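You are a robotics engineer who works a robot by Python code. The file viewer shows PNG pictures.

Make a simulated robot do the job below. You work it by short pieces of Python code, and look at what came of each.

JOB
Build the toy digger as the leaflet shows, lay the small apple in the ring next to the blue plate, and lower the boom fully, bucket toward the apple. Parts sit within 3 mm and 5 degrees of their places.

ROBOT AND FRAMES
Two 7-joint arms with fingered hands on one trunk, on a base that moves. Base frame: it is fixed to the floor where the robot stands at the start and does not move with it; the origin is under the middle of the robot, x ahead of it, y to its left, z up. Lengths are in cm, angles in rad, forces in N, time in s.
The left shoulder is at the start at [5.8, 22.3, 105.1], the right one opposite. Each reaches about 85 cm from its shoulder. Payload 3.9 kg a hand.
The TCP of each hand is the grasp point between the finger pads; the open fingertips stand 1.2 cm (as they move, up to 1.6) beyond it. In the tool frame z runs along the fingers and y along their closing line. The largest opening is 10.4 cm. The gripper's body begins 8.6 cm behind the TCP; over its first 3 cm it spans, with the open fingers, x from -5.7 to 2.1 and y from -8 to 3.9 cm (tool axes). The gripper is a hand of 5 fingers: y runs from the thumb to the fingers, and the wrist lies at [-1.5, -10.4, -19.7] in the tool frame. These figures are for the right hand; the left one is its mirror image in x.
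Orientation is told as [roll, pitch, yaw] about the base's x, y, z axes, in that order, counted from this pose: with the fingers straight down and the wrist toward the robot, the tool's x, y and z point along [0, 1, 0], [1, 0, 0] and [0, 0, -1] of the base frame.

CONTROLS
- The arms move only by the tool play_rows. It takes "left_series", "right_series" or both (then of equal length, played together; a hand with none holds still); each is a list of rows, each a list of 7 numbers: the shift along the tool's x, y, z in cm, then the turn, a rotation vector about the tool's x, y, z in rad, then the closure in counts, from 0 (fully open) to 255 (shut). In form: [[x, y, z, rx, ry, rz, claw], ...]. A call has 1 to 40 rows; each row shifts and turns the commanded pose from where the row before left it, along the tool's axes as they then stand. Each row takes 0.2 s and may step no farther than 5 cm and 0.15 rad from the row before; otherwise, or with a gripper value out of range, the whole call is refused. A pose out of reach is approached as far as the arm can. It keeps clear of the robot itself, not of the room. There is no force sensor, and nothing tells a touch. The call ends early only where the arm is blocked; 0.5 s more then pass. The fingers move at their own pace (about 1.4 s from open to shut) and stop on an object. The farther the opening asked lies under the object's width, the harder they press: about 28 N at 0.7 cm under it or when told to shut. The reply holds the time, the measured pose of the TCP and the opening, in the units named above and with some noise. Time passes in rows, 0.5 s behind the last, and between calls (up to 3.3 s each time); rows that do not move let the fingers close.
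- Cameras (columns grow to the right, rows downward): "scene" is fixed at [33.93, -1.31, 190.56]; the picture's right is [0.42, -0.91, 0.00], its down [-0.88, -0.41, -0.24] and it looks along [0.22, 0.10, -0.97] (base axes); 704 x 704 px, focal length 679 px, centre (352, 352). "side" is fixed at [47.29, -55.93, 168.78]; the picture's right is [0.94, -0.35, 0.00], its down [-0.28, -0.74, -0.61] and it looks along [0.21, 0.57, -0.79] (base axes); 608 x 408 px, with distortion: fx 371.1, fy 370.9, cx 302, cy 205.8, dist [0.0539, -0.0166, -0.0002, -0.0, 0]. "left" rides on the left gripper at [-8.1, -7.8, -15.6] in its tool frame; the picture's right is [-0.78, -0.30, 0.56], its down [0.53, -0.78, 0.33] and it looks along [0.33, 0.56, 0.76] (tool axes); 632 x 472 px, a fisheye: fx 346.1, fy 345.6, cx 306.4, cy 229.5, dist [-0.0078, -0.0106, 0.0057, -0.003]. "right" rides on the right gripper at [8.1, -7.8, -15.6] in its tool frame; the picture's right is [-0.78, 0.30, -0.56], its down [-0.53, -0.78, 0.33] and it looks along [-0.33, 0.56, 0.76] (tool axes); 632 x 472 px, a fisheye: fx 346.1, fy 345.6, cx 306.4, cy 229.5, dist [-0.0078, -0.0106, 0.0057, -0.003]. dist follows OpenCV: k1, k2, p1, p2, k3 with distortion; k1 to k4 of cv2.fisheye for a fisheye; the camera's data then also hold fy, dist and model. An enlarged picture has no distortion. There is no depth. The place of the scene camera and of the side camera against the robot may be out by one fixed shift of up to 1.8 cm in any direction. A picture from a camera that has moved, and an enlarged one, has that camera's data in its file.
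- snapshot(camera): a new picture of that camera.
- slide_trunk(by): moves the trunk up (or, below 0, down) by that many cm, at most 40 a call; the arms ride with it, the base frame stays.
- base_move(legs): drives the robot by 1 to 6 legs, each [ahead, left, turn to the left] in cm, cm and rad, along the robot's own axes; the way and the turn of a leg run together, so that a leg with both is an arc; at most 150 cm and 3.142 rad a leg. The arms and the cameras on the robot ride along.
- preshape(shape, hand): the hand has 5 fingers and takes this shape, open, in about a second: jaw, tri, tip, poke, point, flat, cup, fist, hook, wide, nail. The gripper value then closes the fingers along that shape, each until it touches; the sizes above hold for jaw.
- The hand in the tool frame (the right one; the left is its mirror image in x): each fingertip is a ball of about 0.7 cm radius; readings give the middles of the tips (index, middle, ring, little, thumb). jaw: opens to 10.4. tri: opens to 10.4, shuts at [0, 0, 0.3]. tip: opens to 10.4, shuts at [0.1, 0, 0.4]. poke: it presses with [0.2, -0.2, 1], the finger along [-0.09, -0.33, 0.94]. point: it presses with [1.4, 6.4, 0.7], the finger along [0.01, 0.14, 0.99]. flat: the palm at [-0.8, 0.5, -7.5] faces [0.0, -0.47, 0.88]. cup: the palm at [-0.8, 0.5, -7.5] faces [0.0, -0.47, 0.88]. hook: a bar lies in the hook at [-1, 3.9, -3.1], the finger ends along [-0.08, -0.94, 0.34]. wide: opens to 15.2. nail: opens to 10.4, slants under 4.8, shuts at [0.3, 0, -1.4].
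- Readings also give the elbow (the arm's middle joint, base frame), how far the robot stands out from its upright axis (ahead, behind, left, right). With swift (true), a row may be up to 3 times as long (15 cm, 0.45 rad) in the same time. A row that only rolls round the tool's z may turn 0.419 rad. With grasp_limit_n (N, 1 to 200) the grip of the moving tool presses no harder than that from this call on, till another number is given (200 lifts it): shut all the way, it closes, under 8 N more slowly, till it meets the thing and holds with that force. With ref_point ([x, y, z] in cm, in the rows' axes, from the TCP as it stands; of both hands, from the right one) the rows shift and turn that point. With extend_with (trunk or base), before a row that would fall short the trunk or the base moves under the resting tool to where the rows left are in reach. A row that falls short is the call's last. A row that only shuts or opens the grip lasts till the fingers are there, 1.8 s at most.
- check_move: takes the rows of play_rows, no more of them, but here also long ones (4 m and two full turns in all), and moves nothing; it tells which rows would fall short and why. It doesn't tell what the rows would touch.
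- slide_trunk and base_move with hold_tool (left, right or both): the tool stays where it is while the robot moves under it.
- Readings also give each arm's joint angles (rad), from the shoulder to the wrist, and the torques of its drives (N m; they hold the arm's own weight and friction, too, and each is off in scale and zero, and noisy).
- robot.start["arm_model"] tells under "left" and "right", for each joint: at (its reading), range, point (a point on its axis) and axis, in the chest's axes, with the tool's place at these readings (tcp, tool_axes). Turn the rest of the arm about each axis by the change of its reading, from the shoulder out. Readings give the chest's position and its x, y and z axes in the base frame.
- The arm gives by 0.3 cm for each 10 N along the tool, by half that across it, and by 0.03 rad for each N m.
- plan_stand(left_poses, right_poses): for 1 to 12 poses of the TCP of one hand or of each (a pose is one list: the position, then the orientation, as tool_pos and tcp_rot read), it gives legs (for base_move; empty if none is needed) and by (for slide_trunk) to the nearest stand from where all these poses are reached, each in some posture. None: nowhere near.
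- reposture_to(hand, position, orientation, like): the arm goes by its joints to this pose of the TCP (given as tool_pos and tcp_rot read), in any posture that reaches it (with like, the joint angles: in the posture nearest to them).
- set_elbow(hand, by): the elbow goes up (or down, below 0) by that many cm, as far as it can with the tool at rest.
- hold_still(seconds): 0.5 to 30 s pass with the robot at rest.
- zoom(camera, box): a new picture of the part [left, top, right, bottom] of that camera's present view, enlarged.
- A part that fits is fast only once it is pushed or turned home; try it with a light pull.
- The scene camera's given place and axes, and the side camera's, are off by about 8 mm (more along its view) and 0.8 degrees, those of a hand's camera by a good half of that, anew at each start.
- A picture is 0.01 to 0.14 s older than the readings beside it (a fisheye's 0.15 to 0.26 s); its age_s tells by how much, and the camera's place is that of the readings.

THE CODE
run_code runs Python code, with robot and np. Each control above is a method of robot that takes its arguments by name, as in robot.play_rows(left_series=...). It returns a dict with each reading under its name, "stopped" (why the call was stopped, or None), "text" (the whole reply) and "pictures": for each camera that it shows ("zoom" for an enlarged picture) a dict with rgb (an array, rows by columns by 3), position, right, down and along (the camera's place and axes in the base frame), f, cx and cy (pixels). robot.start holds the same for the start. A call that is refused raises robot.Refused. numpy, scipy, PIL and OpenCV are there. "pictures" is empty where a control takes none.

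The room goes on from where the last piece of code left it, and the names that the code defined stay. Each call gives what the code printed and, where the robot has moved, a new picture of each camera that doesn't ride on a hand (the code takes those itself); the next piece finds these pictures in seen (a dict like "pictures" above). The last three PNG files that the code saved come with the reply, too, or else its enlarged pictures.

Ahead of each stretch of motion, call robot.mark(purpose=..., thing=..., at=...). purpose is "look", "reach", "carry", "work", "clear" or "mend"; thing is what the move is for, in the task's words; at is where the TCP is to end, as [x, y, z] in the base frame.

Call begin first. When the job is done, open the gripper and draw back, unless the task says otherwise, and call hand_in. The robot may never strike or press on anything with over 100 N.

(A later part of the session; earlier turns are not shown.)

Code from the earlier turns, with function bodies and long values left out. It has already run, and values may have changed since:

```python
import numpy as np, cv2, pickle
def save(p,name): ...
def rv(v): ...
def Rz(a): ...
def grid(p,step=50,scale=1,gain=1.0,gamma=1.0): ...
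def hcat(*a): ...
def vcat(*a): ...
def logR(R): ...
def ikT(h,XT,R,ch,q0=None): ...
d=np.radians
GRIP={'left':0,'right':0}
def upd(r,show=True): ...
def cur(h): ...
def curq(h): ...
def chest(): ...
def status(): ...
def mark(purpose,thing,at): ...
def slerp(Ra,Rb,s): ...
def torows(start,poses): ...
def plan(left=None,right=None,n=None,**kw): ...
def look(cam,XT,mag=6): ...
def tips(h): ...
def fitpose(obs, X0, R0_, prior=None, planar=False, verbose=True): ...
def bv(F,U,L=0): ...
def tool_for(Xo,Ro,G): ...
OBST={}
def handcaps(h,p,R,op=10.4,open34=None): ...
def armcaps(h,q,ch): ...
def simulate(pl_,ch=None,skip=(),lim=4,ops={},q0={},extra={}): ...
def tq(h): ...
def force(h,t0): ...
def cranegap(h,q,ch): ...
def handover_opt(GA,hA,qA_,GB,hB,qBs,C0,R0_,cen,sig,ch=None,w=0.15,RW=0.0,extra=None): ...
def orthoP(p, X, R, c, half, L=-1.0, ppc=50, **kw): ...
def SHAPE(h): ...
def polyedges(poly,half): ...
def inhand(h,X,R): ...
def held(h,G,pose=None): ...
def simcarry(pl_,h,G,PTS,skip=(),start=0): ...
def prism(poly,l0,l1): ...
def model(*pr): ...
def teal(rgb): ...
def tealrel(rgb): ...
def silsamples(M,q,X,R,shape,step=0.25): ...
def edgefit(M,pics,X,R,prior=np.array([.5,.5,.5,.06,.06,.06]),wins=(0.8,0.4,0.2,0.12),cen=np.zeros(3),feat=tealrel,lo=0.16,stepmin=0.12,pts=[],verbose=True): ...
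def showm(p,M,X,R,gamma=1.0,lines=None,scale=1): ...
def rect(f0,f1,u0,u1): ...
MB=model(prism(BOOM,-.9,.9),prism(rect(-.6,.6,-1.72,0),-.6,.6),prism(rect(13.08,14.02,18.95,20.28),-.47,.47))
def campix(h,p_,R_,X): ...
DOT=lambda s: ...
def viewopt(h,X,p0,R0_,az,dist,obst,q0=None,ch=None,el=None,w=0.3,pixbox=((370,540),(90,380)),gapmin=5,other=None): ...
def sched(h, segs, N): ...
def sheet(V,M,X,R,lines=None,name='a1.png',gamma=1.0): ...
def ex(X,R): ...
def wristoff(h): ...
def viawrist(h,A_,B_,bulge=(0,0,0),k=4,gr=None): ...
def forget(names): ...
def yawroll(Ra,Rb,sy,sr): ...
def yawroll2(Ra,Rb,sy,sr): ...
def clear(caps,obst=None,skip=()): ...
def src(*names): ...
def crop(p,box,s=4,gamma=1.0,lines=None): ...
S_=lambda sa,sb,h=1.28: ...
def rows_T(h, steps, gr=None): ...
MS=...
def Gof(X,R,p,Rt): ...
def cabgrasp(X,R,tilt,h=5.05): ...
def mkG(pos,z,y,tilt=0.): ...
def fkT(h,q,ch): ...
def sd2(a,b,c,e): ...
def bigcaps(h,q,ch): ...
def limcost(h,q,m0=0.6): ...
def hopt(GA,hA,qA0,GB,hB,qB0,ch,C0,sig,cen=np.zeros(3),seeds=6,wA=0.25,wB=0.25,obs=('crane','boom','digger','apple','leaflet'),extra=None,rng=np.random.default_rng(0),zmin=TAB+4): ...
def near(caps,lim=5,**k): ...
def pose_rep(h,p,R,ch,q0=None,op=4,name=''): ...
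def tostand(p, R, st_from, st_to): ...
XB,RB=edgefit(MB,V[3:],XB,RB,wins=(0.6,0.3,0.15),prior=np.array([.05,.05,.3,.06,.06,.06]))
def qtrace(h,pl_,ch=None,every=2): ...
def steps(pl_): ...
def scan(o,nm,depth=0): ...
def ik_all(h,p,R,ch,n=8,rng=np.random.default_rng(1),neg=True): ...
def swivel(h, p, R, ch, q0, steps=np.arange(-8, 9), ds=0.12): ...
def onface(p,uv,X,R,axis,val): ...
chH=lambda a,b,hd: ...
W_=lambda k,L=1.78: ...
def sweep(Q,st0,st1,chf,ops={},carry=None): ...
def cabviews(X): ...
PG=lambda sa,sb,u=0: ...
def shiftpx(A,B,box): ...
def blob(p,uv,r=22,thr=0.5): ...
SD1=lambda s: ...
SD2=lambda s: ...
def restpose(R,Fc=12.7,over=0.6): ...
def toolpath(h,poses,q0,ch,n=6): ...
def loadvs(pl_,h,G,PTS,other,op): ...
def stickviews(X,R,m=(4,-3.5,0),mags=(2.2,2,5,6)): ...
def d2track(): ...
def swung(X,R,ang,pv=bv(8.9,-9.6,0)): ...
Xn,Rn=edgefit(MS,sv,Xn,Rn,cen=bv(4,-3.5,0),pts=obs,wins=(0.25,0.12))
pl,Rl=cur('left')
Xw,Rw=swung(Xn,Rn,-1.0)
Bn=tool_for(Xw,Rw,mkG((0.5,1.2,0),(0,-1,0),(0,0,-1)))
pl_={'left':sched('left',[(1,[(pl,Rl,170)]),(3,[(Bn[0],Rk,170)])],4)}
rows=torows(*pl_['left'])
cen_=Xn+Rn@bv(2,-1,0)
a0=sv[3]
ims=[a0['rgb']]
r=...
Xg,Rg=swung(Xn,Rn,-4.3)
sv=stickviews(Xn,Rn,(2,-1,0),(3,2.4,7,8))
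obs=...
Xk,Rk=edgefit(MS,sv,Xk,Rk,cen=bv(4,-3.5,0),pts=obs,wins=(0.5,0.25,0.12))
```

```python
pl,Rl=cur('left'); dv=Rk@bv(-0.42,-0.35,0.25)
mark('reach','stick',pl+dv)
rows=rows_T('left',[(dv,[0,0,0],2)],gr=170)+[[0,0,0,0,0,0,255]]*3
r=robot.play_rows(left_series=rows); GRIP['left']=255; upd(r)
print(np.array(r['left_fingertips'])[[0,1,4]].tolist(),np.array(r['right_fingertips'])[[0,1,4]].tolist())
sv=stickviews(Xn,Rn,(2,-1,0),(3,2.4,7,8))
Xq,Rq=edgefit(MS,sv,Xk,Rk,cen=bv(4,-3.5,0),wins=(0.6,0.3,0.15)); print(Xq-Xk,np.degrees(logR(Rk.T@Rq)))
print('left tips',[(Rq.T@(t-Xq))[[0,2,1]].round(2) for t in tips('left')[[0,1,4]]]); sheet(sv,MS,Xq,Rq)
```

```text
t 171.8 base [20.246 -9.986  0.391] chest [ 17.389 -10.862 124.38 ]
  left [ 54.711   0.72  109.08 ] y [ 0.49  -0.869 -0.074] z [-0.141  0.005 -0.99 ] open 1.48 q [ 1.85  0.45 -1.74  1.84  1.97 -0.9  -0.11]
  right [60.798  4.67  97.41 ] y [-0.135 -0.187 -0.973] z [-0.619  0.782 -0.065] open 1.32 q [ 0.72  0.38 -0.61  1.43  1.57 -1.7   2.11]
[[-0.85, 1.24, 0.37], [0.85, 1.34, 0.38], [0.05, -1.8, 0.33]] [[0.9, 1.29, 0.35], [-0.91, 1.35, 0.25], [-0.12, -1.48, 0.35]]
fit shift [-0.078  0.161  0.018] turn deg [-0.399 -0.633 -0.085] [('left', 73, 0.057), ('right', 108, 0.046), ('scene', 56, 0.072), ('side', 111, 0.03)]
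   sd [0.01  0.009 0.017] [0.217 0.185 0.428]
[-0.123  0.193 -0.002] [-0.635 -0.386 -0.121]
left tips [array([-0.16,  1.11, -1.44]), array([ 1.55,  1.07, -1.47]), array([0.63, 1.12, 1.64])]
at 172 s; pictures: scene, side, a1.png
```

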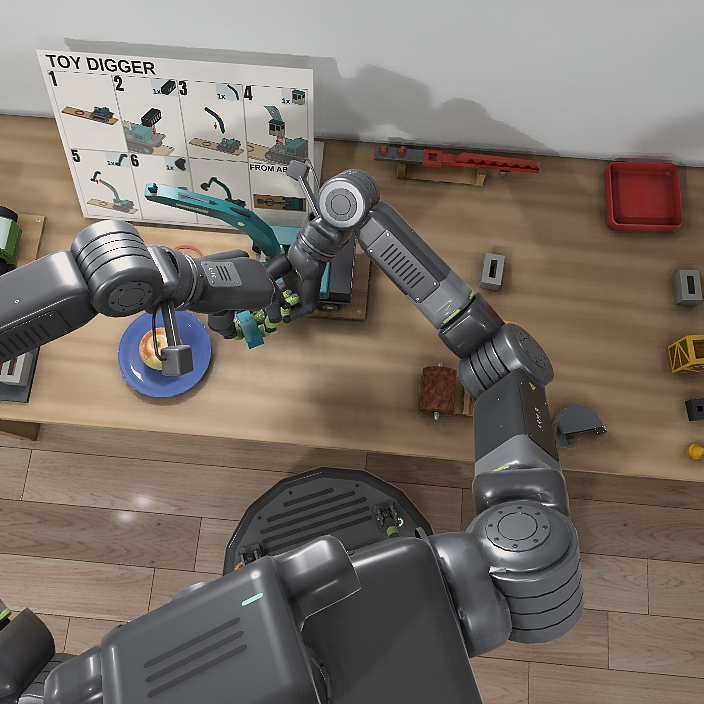

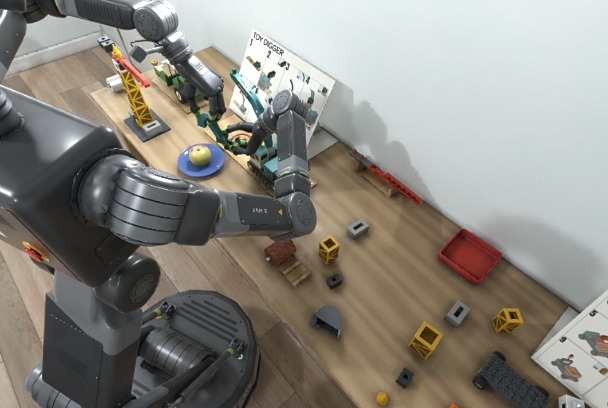

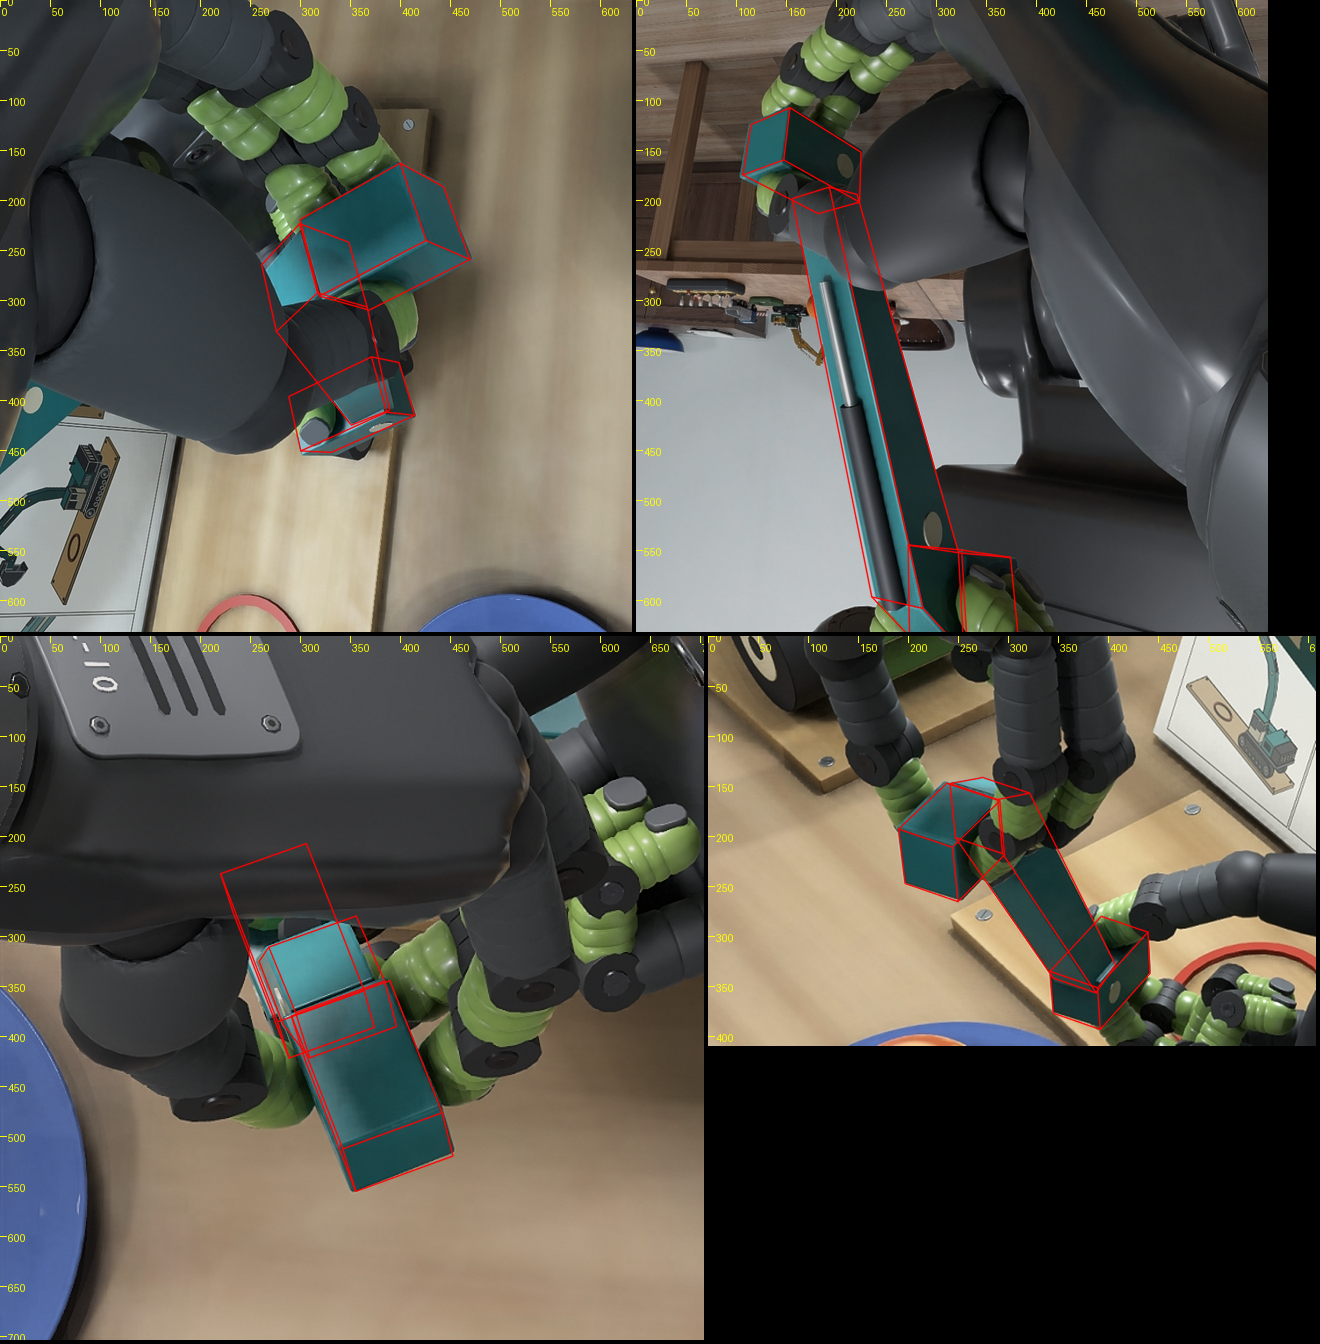

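```python
import inspect
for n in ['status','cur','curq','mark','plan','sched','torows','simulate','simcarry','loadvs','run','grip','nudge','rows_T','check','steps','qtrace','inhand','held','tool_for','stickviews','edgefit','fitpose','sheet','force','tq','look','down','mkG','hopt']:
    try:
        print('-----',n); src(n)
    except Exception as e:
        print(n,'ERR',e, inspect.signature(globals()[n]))
```

```text
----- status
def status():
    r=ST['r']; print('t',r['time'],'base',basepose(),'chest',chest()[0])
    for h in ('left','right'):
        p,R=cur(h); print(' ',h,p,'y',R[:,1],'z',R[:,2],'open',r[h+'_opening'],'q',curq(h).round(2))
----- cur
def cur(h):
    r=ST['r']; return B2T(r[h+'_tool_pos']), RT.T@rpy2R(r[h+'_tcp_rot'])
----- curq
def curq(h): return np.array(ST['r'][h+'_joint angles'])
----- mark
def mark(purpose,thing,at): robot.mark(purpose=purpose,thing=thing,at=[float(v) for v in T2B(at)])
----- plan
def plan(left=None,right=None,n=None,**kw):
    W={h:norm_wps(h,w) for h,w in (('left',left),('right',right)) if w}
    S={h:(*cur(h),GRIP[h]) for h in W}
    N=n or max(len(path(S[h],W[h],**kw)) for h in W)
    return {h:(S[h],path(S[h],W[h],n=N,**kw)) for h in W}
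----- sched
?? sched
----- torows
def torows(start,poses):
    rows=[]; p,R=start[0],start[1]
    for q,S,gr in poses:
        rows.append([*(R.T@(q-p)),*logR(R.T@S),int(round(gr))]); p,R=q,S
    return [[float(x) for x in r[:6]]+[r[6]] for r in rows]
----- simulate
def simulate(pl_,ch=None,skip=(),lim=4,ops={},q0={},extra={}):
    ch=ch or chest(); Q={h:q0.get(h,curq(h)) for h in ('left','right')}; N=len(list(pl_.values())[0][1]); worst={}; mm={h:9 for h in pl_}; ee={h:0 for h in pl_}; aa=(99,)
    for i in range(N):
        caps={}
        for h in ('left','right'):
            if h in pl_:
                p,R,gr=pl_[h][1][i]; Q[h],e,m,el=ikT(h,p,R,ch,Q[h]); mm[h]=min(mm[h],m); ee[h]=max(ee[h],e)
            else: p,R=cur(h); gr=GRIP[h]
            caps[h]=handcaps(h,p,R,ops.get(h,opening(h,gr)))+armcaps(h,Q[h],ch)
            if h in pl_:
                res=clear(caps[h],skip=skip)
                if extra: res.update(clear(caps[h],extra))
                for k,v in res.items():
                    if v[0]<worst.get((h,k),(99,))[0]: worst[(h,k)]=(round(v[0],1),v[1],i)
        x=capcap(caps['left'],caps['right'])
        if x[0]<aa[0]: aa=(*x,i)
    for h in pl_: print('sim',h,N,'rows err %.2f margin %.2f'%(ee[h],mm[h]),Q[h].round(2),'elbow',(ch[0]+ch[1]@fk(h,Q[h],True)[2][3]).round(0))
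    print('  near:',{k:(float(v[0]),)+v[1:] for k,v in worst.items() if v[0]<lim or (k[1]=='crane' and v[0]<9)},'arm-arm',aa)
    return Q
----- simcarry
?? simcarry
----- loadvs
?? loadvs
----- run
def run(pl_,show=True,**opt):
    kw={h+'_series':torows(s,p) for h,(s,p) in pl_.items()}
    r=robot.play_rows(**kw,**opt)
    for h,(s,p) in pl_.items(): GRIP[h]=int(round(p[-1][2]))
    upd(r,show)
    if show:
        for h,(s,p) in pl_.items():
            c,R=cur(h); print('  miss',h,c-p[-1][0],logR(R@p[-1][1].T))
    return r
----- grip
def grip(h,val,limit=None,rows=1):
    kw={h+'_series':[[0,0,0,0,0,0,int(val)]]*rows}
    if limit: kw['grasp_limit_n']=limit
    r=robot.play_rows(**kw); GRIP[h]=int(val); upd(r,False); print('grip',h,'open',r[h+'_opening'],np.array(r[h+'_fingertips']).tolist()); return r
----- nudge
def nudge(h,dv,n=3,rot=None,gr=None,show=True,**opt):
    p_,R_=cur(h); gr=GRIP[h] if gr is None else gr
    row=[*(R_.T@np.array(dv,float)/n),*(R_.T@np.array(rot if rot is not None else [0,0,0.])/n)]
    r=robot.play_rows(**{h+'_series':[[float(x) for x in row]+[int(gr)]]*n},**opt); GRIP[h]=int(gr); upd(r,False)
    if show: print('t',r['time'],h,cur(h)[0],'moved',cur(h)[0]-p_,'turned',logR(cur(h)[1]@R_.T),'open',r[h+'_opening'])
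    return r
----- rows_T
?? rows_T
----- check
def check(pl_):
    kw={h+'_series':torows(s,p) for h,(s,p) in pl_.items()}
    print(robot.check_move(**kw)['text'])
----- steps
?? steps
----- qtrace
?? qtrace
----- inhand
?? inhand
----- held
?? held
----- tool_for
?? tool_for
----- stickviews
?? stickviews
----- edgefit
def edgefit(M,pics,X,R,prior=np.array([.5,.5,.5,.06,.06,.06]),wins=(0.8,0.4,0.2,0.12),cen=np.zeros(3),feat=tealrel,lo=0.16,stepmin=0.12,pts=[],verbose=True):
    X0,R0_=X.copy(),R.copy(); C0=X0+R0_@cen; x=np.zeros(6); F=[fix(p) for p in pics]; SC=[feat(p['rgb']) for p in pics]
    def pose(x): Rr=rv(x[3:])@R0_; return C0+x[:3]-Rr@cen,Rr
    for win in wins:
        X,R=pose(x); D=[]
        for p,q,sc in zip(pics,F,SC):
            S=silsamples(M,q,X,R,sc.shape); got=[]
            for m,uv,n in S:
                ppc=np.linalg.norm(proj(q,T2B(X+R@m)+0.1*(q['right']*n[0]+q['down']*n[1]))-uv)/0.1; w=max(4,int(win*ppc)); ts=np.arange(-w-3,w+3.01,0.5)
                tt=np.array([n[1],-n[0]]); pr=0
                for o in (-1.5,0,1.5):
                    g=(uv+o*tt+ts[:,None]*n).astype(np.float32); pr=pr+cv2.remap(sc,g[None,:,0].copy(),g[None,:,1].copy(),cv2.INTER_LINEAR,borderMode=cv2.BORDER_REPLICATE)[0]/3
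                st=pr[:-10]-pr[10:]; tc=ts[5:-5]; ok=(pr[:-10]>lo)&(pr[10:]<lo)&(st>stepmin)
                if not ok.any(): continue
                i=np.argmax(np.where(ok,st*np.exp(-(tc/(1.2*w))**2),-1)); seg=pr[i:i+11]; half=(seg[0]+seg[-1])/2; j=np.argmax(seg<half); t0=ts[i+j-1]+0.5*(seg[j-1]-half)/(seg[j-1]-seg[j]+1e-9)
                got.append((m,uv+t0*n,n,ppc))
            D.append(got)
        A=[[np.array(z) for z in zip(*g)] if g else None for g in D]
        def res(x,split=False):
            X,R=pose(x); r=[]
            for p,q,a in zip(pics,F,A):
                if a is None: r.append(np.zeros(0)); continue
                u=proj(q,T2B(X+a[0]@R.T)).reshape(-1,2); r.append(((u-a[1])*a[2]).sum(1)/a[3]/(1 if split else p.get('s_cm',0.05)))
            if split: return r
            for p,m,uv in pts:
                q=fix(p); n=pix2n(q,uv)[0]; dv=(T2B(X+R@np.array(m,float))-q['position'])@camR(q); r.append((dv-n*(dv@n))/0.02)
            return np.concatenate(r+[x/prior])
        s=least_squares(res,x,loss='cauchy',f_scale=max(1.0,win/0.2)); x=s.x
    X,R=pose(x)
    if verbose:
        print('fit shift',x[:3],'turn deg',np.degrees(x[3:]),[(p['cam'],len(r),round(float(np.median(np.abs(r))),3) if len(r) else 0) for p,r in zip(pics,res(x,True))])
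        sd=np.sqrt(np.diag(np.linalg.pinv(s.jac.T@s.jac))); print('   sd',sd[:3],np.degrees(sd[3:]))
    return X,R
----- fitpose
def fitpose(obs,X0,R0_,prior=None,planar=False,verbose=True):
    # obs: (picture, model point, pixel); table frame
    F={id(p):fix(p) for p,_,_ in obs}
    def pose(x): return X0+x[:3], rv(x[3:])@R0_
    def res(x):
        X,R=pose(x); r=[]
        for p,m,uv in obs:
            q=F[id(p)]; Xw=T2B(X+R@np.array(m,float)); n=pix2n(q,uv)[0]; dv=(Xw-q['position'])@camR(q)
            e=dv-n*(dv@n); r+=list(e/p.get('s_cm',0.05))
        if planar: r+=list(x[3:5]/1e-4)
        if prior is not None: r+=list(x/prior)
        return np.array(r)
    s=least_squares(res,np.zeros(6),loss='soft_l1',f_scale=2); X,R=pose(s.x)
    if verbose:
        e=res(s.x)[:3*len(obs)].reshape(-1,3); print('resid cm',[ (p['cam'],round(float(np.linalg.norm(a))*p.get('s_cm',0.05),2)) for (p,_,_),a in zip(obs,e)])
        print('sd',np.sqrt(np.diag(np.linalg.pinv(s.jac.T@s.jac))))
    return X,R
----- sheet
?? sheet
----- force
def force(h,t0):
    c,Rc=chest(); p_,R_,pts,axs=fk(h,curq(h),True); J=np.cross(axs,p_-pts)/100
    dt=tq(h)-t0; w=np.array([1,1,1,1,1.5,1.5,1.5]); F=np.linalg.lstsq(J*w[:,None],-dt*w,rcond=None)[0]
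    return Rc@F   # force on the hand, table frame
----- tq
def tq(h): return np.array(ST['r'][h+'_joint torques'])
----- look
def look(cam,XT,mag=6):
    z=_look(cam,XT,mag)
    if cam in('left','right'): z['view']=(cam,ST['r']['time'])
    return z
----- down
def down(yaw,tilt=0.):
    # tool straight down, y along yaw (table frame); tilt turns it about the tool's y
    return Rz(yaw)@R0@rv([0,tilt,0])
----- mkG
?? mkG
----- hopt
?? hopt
at 172 s; pictures: none, as the robot has not moved
```

```python
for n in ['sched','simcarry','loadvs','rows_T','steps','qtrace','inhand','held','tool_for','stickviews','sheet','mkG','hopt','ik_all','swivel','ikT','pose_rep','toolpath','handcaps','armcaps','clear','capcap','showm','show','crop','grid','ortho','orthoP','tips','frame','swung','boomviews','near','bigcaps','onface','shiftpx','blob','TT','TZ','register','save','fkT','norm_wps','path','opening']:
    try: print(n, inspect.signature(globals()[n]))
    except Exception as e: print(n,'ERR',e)
for n in ['norm_wps','path','handcaps','armcaps','clear','capcap','ikT','ik_all','opening','showm','show','save','proj','fix']:
    print('-----',n); src(n)
status()
print(Xq,Rq,XB,RB,GRIP)
print(OBST.keys())
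```

```text
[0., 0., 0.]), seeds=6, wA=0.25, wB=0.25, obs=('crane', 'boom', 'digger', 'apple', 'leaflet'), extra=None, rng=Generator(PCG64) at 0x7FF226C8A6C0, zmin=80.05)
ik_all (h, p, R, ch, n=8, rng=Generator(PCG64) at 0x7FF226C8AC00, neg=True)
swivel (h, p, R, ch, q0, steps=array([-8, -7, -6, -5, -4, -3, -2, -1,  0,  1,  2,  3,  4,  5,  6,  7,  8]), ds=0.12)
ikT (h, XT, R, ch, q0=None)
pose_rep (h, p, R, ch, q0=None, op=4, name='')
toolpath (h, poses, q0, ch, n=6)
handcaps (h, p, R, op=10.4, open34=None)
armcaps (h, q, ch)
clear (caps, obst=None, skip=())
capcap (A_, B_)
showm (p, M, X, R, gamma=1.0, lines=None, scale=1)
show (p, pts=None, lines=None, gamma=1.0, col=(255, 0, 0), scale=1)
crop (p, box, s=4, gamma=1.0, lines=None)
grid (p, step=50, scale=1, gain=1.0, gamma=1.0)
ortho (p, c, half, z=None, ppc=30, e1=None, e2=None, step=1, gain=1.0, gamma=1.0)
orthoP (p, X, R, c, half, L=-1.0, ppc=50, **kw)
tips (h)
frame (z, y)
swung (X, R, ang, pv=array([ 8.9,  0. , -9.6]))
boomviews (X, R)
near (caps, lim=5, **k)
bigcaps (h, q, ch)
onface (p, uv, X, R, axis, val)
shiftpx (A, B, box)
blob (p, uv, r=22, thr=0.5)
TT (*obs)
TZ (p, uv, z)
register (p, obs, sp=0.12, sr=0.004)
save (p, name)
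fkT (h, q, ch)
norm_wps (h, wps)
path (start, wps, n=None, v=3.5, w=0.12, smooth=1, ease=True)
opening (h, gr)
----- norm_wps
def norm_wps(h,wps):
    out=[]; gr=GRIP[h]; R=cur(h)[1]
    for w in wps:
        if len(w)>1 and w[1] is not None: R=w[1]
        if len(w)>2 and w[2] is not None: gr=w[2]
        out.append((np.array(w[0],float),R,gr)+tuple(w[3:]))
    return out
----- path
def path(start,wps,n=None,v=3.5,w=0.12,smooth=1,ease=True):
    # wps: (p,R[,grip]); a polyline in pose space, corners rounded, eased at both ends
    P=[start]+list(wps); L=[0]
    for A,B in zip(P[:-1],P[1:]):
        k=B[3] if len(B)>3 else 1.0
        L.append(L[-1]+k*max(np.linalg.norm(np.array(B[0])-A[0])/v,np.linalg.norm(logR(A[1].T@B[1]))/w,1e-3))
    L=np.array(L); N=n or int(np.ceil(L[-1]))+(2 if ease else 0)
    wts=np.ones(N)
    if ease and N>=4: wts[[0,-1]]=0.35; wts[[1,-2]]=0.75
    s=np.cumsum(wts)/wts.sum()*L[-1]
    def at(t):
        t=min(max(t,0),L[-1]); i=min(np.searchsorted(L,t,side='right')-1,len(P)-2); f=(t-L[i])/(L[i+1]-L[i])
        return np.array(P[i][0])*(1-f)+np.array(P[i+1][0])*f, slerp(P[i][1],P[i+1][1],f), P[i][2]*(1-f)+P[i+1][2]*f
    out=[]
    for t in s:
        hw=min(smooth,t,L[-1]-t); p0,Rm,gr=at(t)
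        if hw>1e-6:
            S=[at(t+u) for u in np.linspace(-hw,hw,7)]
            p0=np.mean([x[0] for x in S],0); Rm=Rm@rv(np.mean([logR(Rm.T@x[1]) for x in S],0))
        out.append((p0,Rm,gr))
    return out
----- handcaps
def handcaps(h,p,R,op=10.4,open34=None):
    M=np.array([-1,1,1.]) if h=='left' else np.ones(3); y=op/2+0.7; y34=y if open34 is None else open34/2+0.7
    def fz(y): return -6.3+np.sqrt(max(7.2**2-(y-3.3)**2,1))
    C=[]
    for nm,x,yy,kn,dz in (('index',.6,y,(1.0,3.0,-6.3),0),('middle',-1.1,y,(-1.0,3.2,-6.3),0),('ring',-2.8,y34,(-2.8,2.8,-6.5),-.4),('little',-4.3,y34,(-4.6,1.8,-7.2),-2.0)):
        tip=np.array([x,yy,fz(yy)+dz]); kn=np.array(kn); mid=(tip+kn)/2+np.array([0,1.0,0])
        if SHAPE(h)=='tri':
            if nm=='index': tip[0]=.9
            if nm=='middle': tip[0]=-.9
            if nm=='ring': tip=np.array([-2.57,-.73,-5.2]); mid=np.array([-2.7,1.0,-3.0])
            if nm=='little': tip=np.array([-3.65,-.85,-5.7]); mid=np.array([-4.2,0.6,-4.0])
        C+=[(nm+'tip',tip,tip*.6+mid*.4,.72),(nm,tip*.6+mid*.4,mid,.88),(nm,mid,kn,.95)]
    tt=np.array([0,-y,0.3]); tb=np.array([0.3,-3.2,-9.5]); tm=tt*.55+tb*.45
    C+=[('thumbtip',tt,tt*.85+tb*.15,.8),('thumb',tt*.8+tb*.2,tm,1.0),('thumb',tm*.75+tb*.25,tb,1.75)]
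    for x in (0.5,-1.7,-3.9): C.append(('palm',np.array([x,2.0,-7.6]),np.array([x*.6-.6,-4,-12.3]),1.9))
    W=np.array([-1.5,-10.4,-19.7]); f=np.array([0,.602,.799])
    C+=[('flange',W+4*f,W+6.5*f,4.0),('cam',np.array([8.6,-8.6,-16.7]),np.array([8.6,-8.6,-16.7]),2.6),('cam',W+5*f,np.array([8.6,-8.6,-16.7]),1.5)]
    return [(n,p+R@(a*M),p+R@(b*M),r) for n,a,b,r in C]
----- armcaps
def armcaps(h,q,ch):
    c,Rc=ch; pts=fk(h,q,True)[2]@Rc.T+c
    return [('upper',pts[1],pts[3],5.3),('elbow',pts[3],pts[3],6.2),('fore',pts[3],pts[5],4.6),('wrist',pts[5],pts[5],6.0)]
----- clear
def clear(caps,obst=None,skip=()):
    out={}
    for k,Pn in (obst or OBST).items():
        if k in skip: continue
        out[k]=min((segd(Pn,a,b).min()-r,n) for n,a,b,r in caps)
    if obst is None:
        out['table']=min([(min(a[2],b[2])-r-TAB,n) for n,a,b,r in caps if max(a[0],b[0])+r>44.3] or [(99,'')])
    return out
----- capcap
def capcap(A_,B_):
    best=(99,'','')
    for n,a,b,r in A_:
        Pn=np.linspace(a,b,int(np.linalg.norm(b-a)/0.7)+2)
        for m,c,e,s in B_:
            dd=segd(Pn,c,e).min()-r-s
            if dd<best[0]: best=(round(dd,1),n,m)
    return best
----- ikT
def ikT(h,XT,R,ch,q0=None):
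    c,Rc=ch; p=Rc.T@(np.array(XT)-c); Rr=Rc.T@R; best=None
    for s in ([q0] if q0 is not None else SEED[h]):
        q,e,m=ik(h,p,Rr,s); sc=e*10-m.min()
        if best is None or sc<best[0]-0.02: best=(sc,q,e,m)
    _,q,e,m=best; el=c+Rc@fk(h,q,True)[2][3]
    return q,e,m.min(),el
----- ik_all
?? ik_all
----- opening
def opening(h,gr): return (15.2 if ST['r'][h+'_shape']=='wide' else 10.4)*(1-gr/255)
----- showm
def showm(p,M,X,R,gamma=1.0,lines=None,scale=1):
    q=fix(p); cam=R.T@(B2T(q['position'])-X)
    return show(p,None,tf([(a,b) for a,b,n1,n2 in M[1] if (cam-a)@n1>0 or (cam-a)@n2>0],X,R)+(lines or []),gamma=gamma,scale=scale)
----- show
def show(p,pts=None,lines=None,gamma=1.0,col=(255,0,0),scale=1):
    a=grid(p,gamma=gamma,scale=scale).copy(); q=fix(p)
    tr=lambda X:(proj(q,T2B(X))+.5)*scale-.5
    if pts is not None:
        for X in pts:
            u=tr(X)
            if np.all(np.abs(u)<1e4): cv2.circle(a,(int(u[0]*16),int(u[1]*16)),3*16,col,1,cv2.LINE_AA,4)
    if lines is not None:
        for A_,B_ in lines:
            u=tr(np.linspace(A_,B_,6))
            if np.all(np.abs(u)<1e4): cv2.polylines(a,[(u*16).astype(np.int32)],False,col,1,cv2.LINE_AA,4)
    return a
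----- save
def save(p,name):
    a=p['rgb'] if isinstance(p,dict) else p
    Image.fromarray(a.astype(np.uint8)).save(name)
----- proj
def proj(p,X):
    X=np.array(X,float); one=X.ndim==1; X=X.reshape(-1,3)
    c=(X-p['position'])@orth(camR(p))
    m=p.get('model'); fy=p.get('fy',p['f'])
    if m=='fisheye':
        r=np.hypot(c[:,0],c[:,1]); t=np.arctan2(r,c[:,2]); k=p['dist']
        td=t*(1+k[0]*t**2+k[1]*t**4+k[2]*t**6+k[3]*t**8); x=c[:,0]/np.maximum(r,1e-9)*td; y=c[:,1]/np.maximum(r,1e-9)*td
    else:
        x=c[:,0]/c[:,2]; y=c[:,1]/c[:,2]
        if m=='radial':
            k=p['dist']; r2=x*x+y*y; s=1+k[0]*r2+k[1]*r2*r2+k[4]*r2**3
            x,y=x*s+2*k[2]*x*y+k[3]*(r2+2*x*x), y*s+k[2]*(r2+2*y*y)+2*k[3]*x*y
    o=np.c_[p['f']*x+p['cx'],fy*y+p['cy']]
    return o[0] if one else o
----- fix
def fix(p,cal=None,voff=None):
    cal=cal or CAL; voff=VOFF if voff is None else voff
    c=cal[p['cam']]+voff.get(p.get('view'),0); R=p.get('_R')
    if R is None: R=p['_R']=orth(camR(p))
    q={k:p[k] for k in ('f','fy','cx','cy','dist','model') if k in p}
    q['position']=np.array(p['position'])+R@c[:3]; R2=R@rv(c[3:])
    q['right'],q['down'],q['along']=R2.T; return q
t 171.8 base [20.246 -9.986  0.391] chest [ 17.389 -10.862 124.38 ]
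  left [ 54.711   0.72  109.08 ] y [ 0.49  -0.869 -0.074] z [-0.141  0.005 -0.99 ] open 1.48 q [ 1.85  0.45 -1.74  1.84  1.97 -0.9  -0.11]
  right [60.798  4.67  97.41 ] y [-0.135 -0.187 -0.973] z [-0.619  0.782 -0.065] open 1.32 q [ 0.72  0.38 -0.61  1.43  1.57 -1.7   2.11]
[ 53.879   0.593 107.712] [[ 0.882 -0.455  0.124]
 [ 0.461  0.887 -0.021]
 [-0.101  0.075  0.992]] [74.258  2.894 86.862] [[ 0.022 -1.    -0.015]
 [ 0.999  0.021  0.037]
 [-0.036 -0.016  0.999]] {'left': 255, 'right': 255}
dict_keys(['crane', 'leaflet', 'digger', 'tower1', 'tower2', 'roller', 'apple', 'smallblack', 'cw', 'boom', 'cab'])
at 172 s; pictures: none, as the robot has not moved
```

```python
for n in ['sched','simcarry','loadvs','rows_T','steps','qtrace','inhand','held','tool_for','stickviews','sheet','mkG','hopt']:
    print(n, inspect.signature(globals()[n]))
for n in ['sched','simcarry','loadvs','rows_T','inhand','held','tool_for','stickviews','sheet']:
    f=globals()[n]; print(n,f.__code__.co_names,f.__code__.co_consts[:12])
V=stickviews(Xq,Rq)
save(sheet(V,MS,Xq,Rq),'a.png')
```

```text
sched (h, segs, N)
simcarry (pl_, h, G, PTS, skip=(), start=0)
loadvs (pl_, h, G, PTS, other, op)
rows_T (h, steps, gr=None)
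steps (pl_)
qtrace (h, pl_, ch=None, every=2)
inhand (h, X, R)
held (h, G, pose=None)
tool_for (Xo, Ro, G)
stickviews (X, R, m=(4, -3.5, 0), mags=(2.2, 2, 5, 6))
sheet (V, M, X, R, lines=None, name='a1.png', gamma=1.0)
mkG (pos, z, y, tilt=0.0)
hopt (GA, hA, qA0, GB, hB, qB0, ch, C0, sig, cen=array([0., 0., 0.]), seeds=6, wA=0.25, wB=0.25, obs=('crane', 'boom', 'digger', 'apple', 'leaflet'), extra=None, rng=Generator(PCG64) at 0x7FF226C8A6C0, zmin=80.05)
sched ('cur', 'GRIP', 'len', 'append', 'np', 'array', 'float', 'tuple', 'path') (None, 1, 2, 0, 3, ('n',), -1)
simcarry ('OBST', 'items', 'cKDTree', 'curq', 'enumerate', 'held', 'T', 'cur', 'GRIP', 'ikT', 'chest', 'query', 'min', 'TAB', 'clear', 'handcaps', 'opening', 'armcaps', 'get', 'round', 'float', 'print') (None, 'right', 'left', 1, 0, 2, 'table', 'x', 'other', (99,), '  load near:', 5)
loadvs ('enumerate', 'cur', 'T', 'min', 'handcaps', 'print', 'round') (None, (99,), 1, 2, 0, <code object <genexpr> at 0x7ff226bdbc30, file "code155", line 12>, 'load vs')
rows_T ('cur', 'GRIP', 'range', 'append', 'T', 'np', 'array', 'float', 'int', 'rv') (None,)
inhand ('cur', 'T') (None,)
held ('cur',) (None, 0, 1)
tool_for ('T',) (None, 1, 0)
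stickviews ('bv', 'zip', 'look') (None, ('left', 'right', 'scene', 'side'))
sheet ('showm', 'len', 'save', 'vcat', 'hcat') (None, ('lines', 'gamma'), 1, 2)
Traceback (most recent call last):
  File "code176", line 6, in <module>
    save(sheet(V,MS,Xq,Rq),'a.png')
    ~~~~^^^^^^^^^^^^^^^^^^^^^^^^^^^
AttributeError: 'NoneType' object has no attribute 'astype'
at 172 s; pictures: a1.png
```

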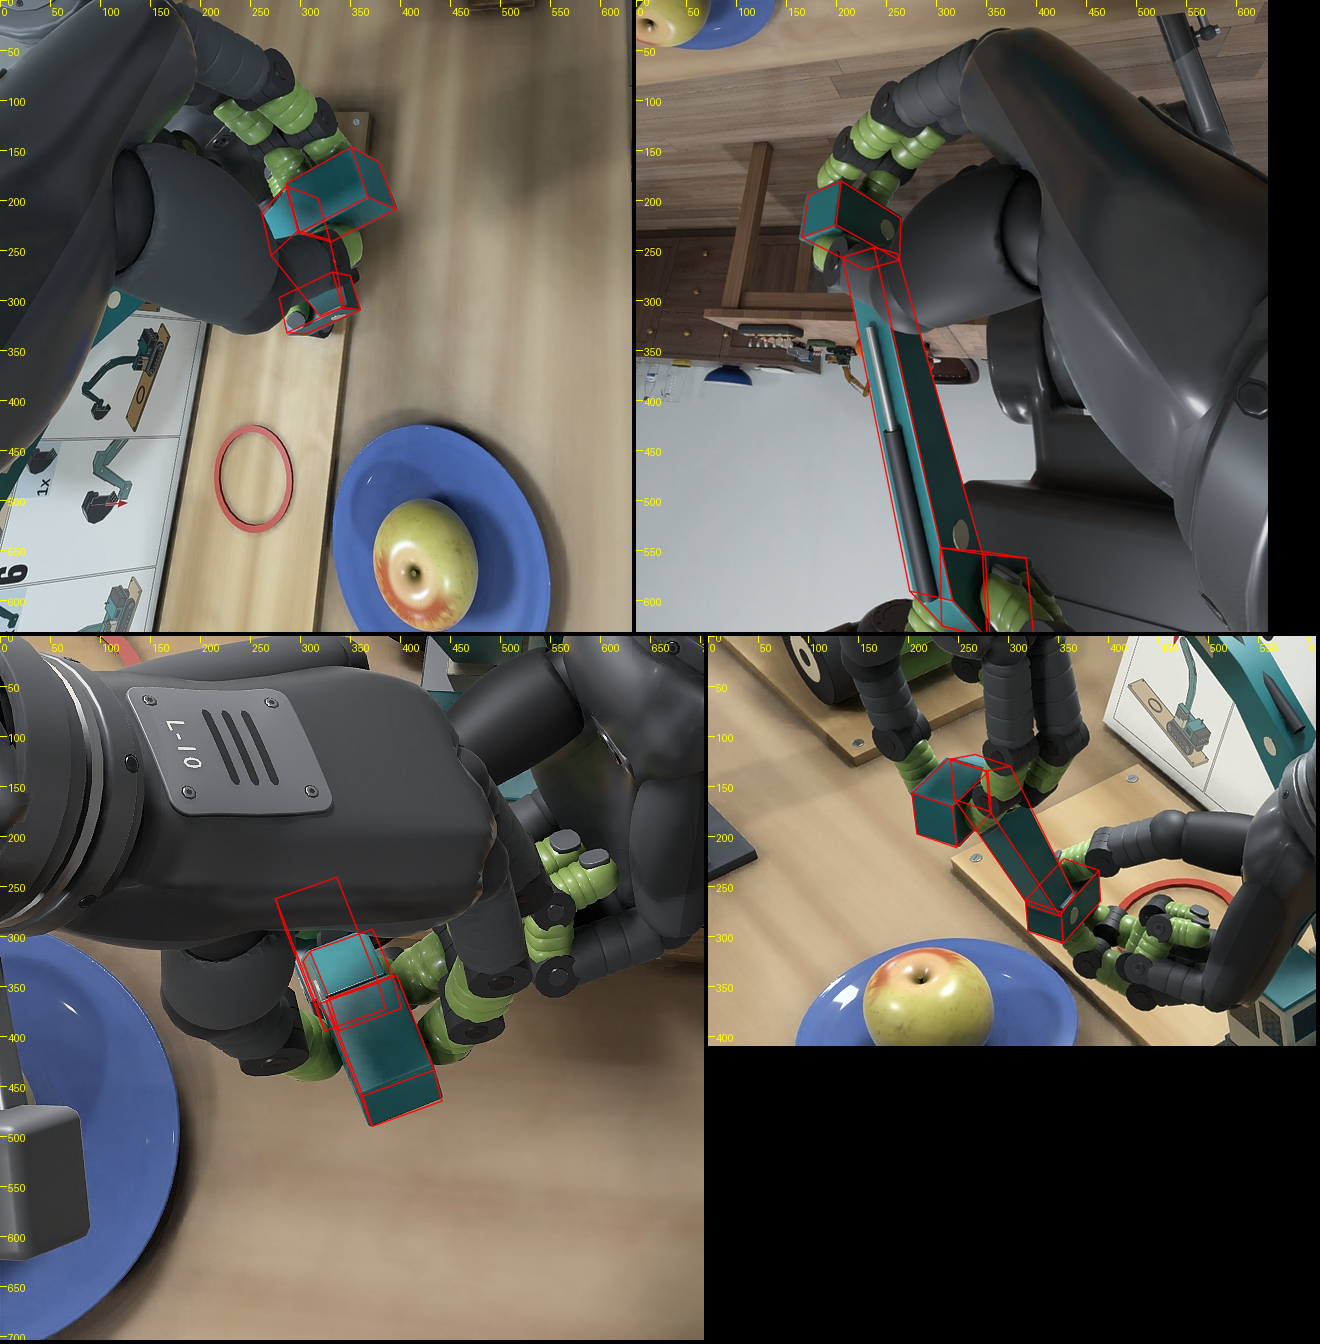

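```python
XSt=XB+RB@bv(13.55,18.95,0); print(XSt)
pr,Rr=cur('right'); pl,Rl=cur('left')
print([ (j['range']) for j in robot.start['arm_model']['right']['joints']] if 'joints' in robot.start['arm_model']['right'] else robot.start['arm_model']['right'].keys())
def campix(h,p,R,X):
    s=1 if h=='right' else -1
    c=p+R@np.array([8.1*s,-7.8,-15.6]); r=np.array([-0.78,0.30*s,-0.56*s]); dn=np.array([-0.53*s,-0.78,0.33]); al=np.array([-0.33*s,0.56,0.76])
    v=R.T@(np.array(X)-c); v=np.array([v@r,v@dn,v@al]); rr=np.hypot(v[0],v[1]); t=np.arctan2(rr,v[2])
    return c.round(1),(np.array([306.4,229.5])+346*t*v[:2]/rr).round(0),np.linalg.norm(v).round(1)
for yaw in (0,-15,-25,-35):
  for pit in (0,10,20):
    R=Rz(d(yaw))@Rr; ax=np.cross(R[:,2],[0,0,1]); ax/=np.linalg.norm(ax); R=rv(ax*d(pit))@R
    p=pr-6*Rr[:,2]+np.array([0,0,1.])
    q,e,m,el=ikT('right',p,R,chest(),curq('right'))
    caps=handcaps('right',p,R,4.3)+armcaps('right',q,chest())
    print(yaw,pit,campix('right',p,R,XSt),q.round(2),round(e,2),round(m,2),{k:(round(v[0],1),v[1]) for k,v in clear(caps).items() if v[0]<6})
z=robot.snapshot(camera='right')['pictures']['right']; save(grid(z),'a.png')
```

```text
[ 74.258  17.127 105.304]
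dict_keys(['at', 'range', 'point', 'axis', 'slides', 'tcp', 'tool_axes'])
0 0 (array([ 81.5,  -6. , 105.6]), array([-33., 323.]), np.float64(24.3)) [ 1.02  0.65 -1.07  1.33  1.99 -1.5   1.95] 0.0 0.51 {}
0 10 (array([ 82.1,  -6.7, 102.9]), array([-22., 305.]), np.float64(25.3)) [ 0.92  0.61 -0.96  1.24  2.06 -1.54  1.84] 0.0 0.47 {'cab': (np.float64(5.8), 'index')}
0 20 (array([ 82.4,  -7.1, 100. ]), array([-12., 286.]), np.float64(26.2)) [ 0.84  0.55 -0.86  1.13  2.14 -1.6   1.74] 0.0 0.41 {'cab': (np.float64(5.4), 'index')}
-15 0 (array([ 79.4, -10.1, 105.6]), array([ 15., 345.]), np.float64(27.8)) [ 0.82  0.72 -0.87  1.57  1.83 -1.34  2.24] 0.0 0.67 {}
-15 10 (array([ 79.8, -11. , 102.9]), array([ 25., 319.]), np.float64(28.9)) [ 0.69  0.67 -0.73  1.5   1.91 -1.35  2.09] 0.0 0.66 {}
-15 20 (array([ 79.9, -11.4, 100. ]), array([ 35., 293.]), np.float64(29.7)) [ 0.59  0.6  -0.61  1.42  1.98 -1.38  1.96] 0.0 0.62 {'cab': (np.float64(5.7), 'index')}
-25 0 (array([ 77.4, -12.6, 105.6]), array([ 47., 358.]), np.float64(29.9)) [ 0.69  0.74 -0.74  1.72  1.69 -1.25  2.44] 0.0 0.56 {}
-25 10 (array([ 77.6, -13.5, 102.9]), array([ 56., 329.]), np.float64(31.0)) [ 0.55  0.69 -0.61  1.66  1.78 -1.22  2.27] 0.0 0.73 {}
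-25 20 (array([ 77.7, -14. , 100. ]), array([ 65., 299.]), np.float64(31.8)) [ 0.44  0.6  -0.47  1.59  1.85 -1.25  2.1 ] 0.0 0.76 {'cab': (np.float64(5.9), 'index')}
-35 0 (array([ 75. , -14.6, 105.6]), array([ 79., 370.]), np.float64(31.8)) [ 0.5   0.67 -0.53  1.85  1.46 -1.26  2.65] 0.0 0.36 {}
-35 10 (array([ 75.1, -15.6, 102.9]), array([ 87., 338.]), np.float64(32.8)) [ 0.39  0.64 -0.44  1.81  1.57 -1.17  2.46] 0.0 0.54 {}
-35 20 (array([ 75.1, -16. , 100. ]), array([ 96., 306.]), np.float64(33.6)) [ 0.29  0.55 -0.34  1.75  1.68 -1.14  2.26] 0.0 0.75 {}
at 172 s; pictures: a.png
```

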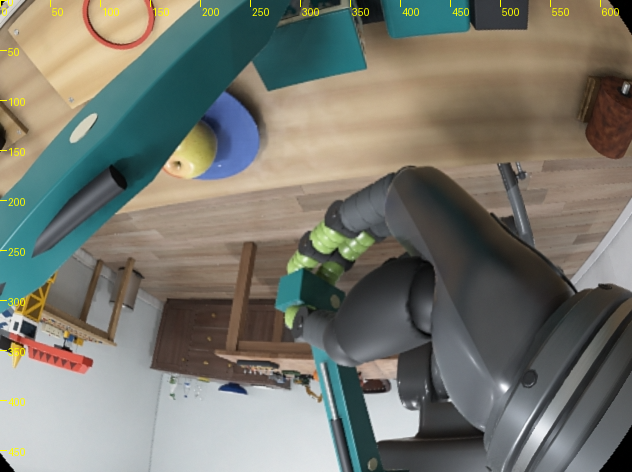

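```python
pW=pr-6.5*Rr[:,2]+np.array([0,0,0.8]); RW=Rz(d(-27))@Rr
mark('clear','stick',pW)
g0=GRIP['right']; GRIP['right']=150
pl_=plan(right=[(pr-3.2*Rr[:,2],Rr,150),(pW,RW,150)],v=2.0,w=0.11)
simulate(pl_); GRIP['right']=g0
rows=[[0,0,0,0,0,0,150]]+torows(*pl_['right'])
print(len(rows))
r=robot.play_rows(right_series=rows); GRIP['right']=150; upd(r)
Gs0=inhand('left',Xq,Rq)
V=stickviews(Xq,Rq); X1,R1=edgefit(MS,V,Xq,Rq,cen=bv(4,-3.5,0))
sheet(V,MS,X1,R1)
```

```text
sim right 8 rows err 0.00 margin 0.58 [ 0.89  0.87 -1.07  1.73  1.86 -1.02  2.42] elbow [ 55. -46. 111.]
  near: {} arm-arm (np.float64(9.3), 'middletip', 'thumb', 0)
9
t 175.1 base [20.246 -9.986  0.391] chest [ 17.368 -10.918 124.38 ]
  left [ 54.742   0.688 109.08 ] y [ 0.49  -0.869 -0.074] z [-0.141  0.005 -0.99 ] open 1.48 q [ 1.84  0.45 -1.74  1.84  1.97 -0.9  -0.12]
  right [64.779 -0.361 98.52 ] y [-0.205 -0.11  -0.973] z [-0.196  0.978 -0.069] open 4.21 q [ 0.51  0.57 -0.43  1.75  1.49 -1.46  2.47]
fit shift [-0.025 -0.159 -0.019] turn deg [-1.133  0.469 -0.73 ] [('left', 76, 0.033), ('right', 108, 0.039), ('scene', 56, 0.08), ('side', 129, 0.044)]
   sd [0.009 0.009 0.009] [0.185 0.159 0.351]
at 175 s; pictures: scene, side, a1.png
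```

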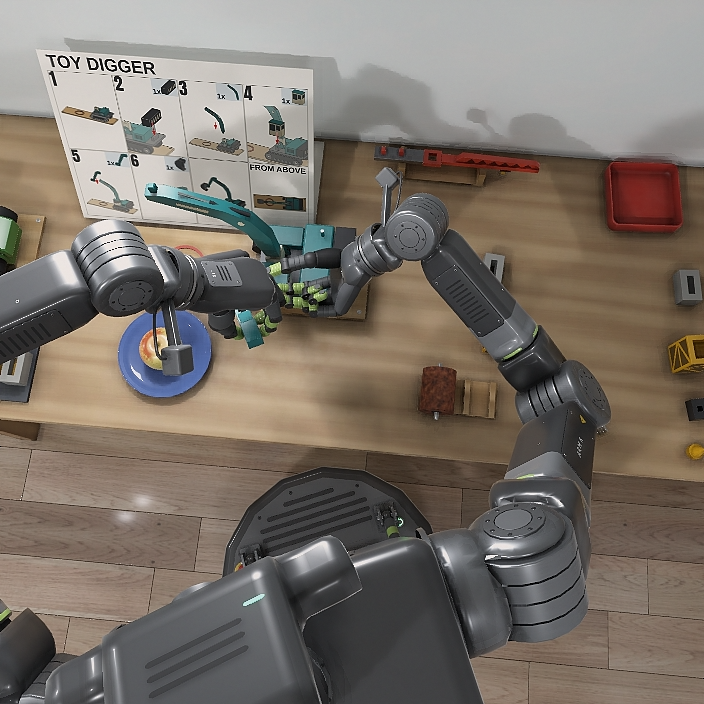

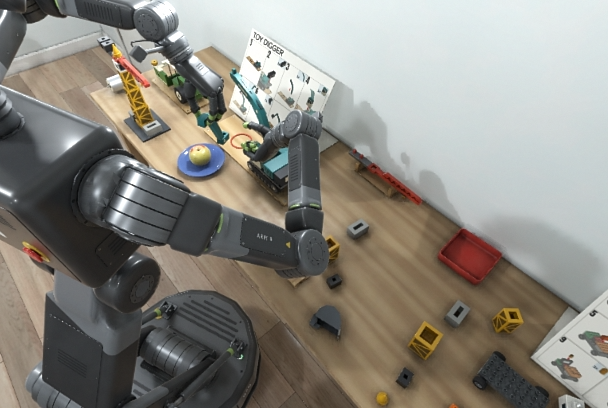

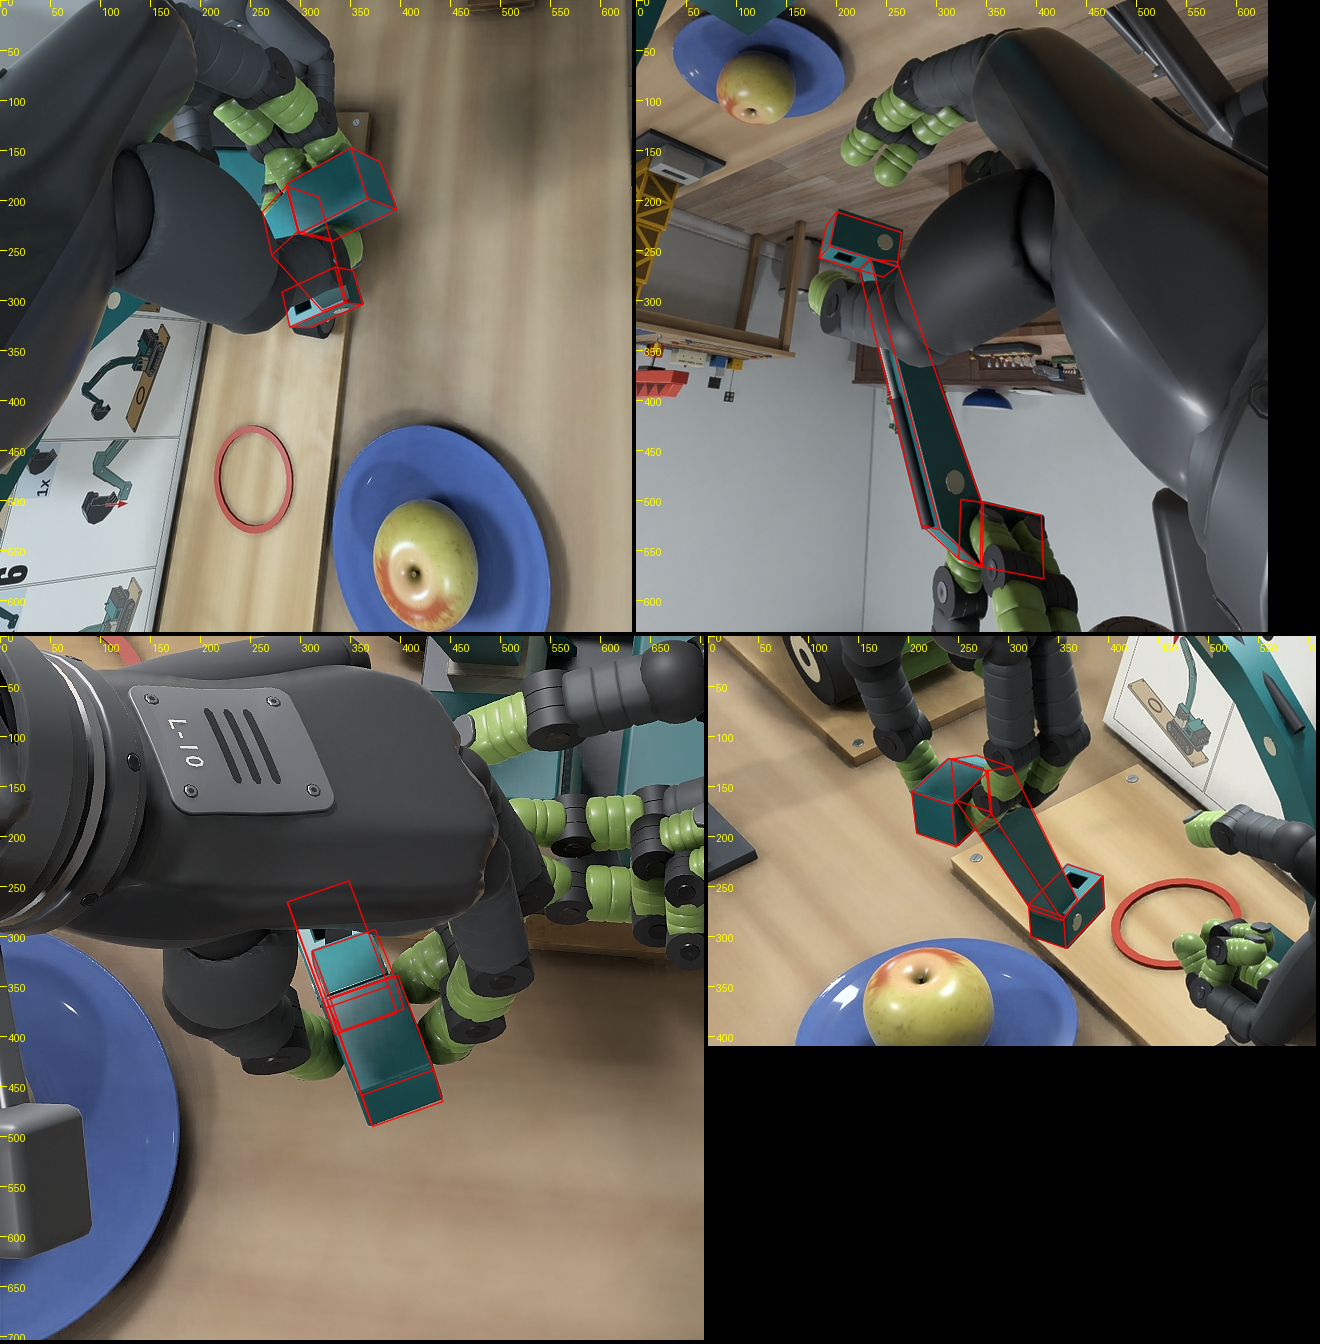

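```python
Xq,Rq=X1,R1; Gs=inhand('left',Xq,Rq); print(Gs)
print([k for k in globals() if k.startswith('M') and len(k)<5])
PV=[look(c,XB+RB@bv(12.5,18.0,0),m) for c,m in (('left',6),('right',6),('scene',12),('side',12))]
sheet(PV,MB,XB,RB)
```

```text
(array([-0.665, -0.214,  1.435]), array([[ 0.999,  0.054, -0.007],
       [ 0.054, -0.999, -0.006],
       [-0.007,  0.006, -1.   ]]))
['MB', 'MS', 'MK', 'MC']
at 175 s; pictures: a1.png
```

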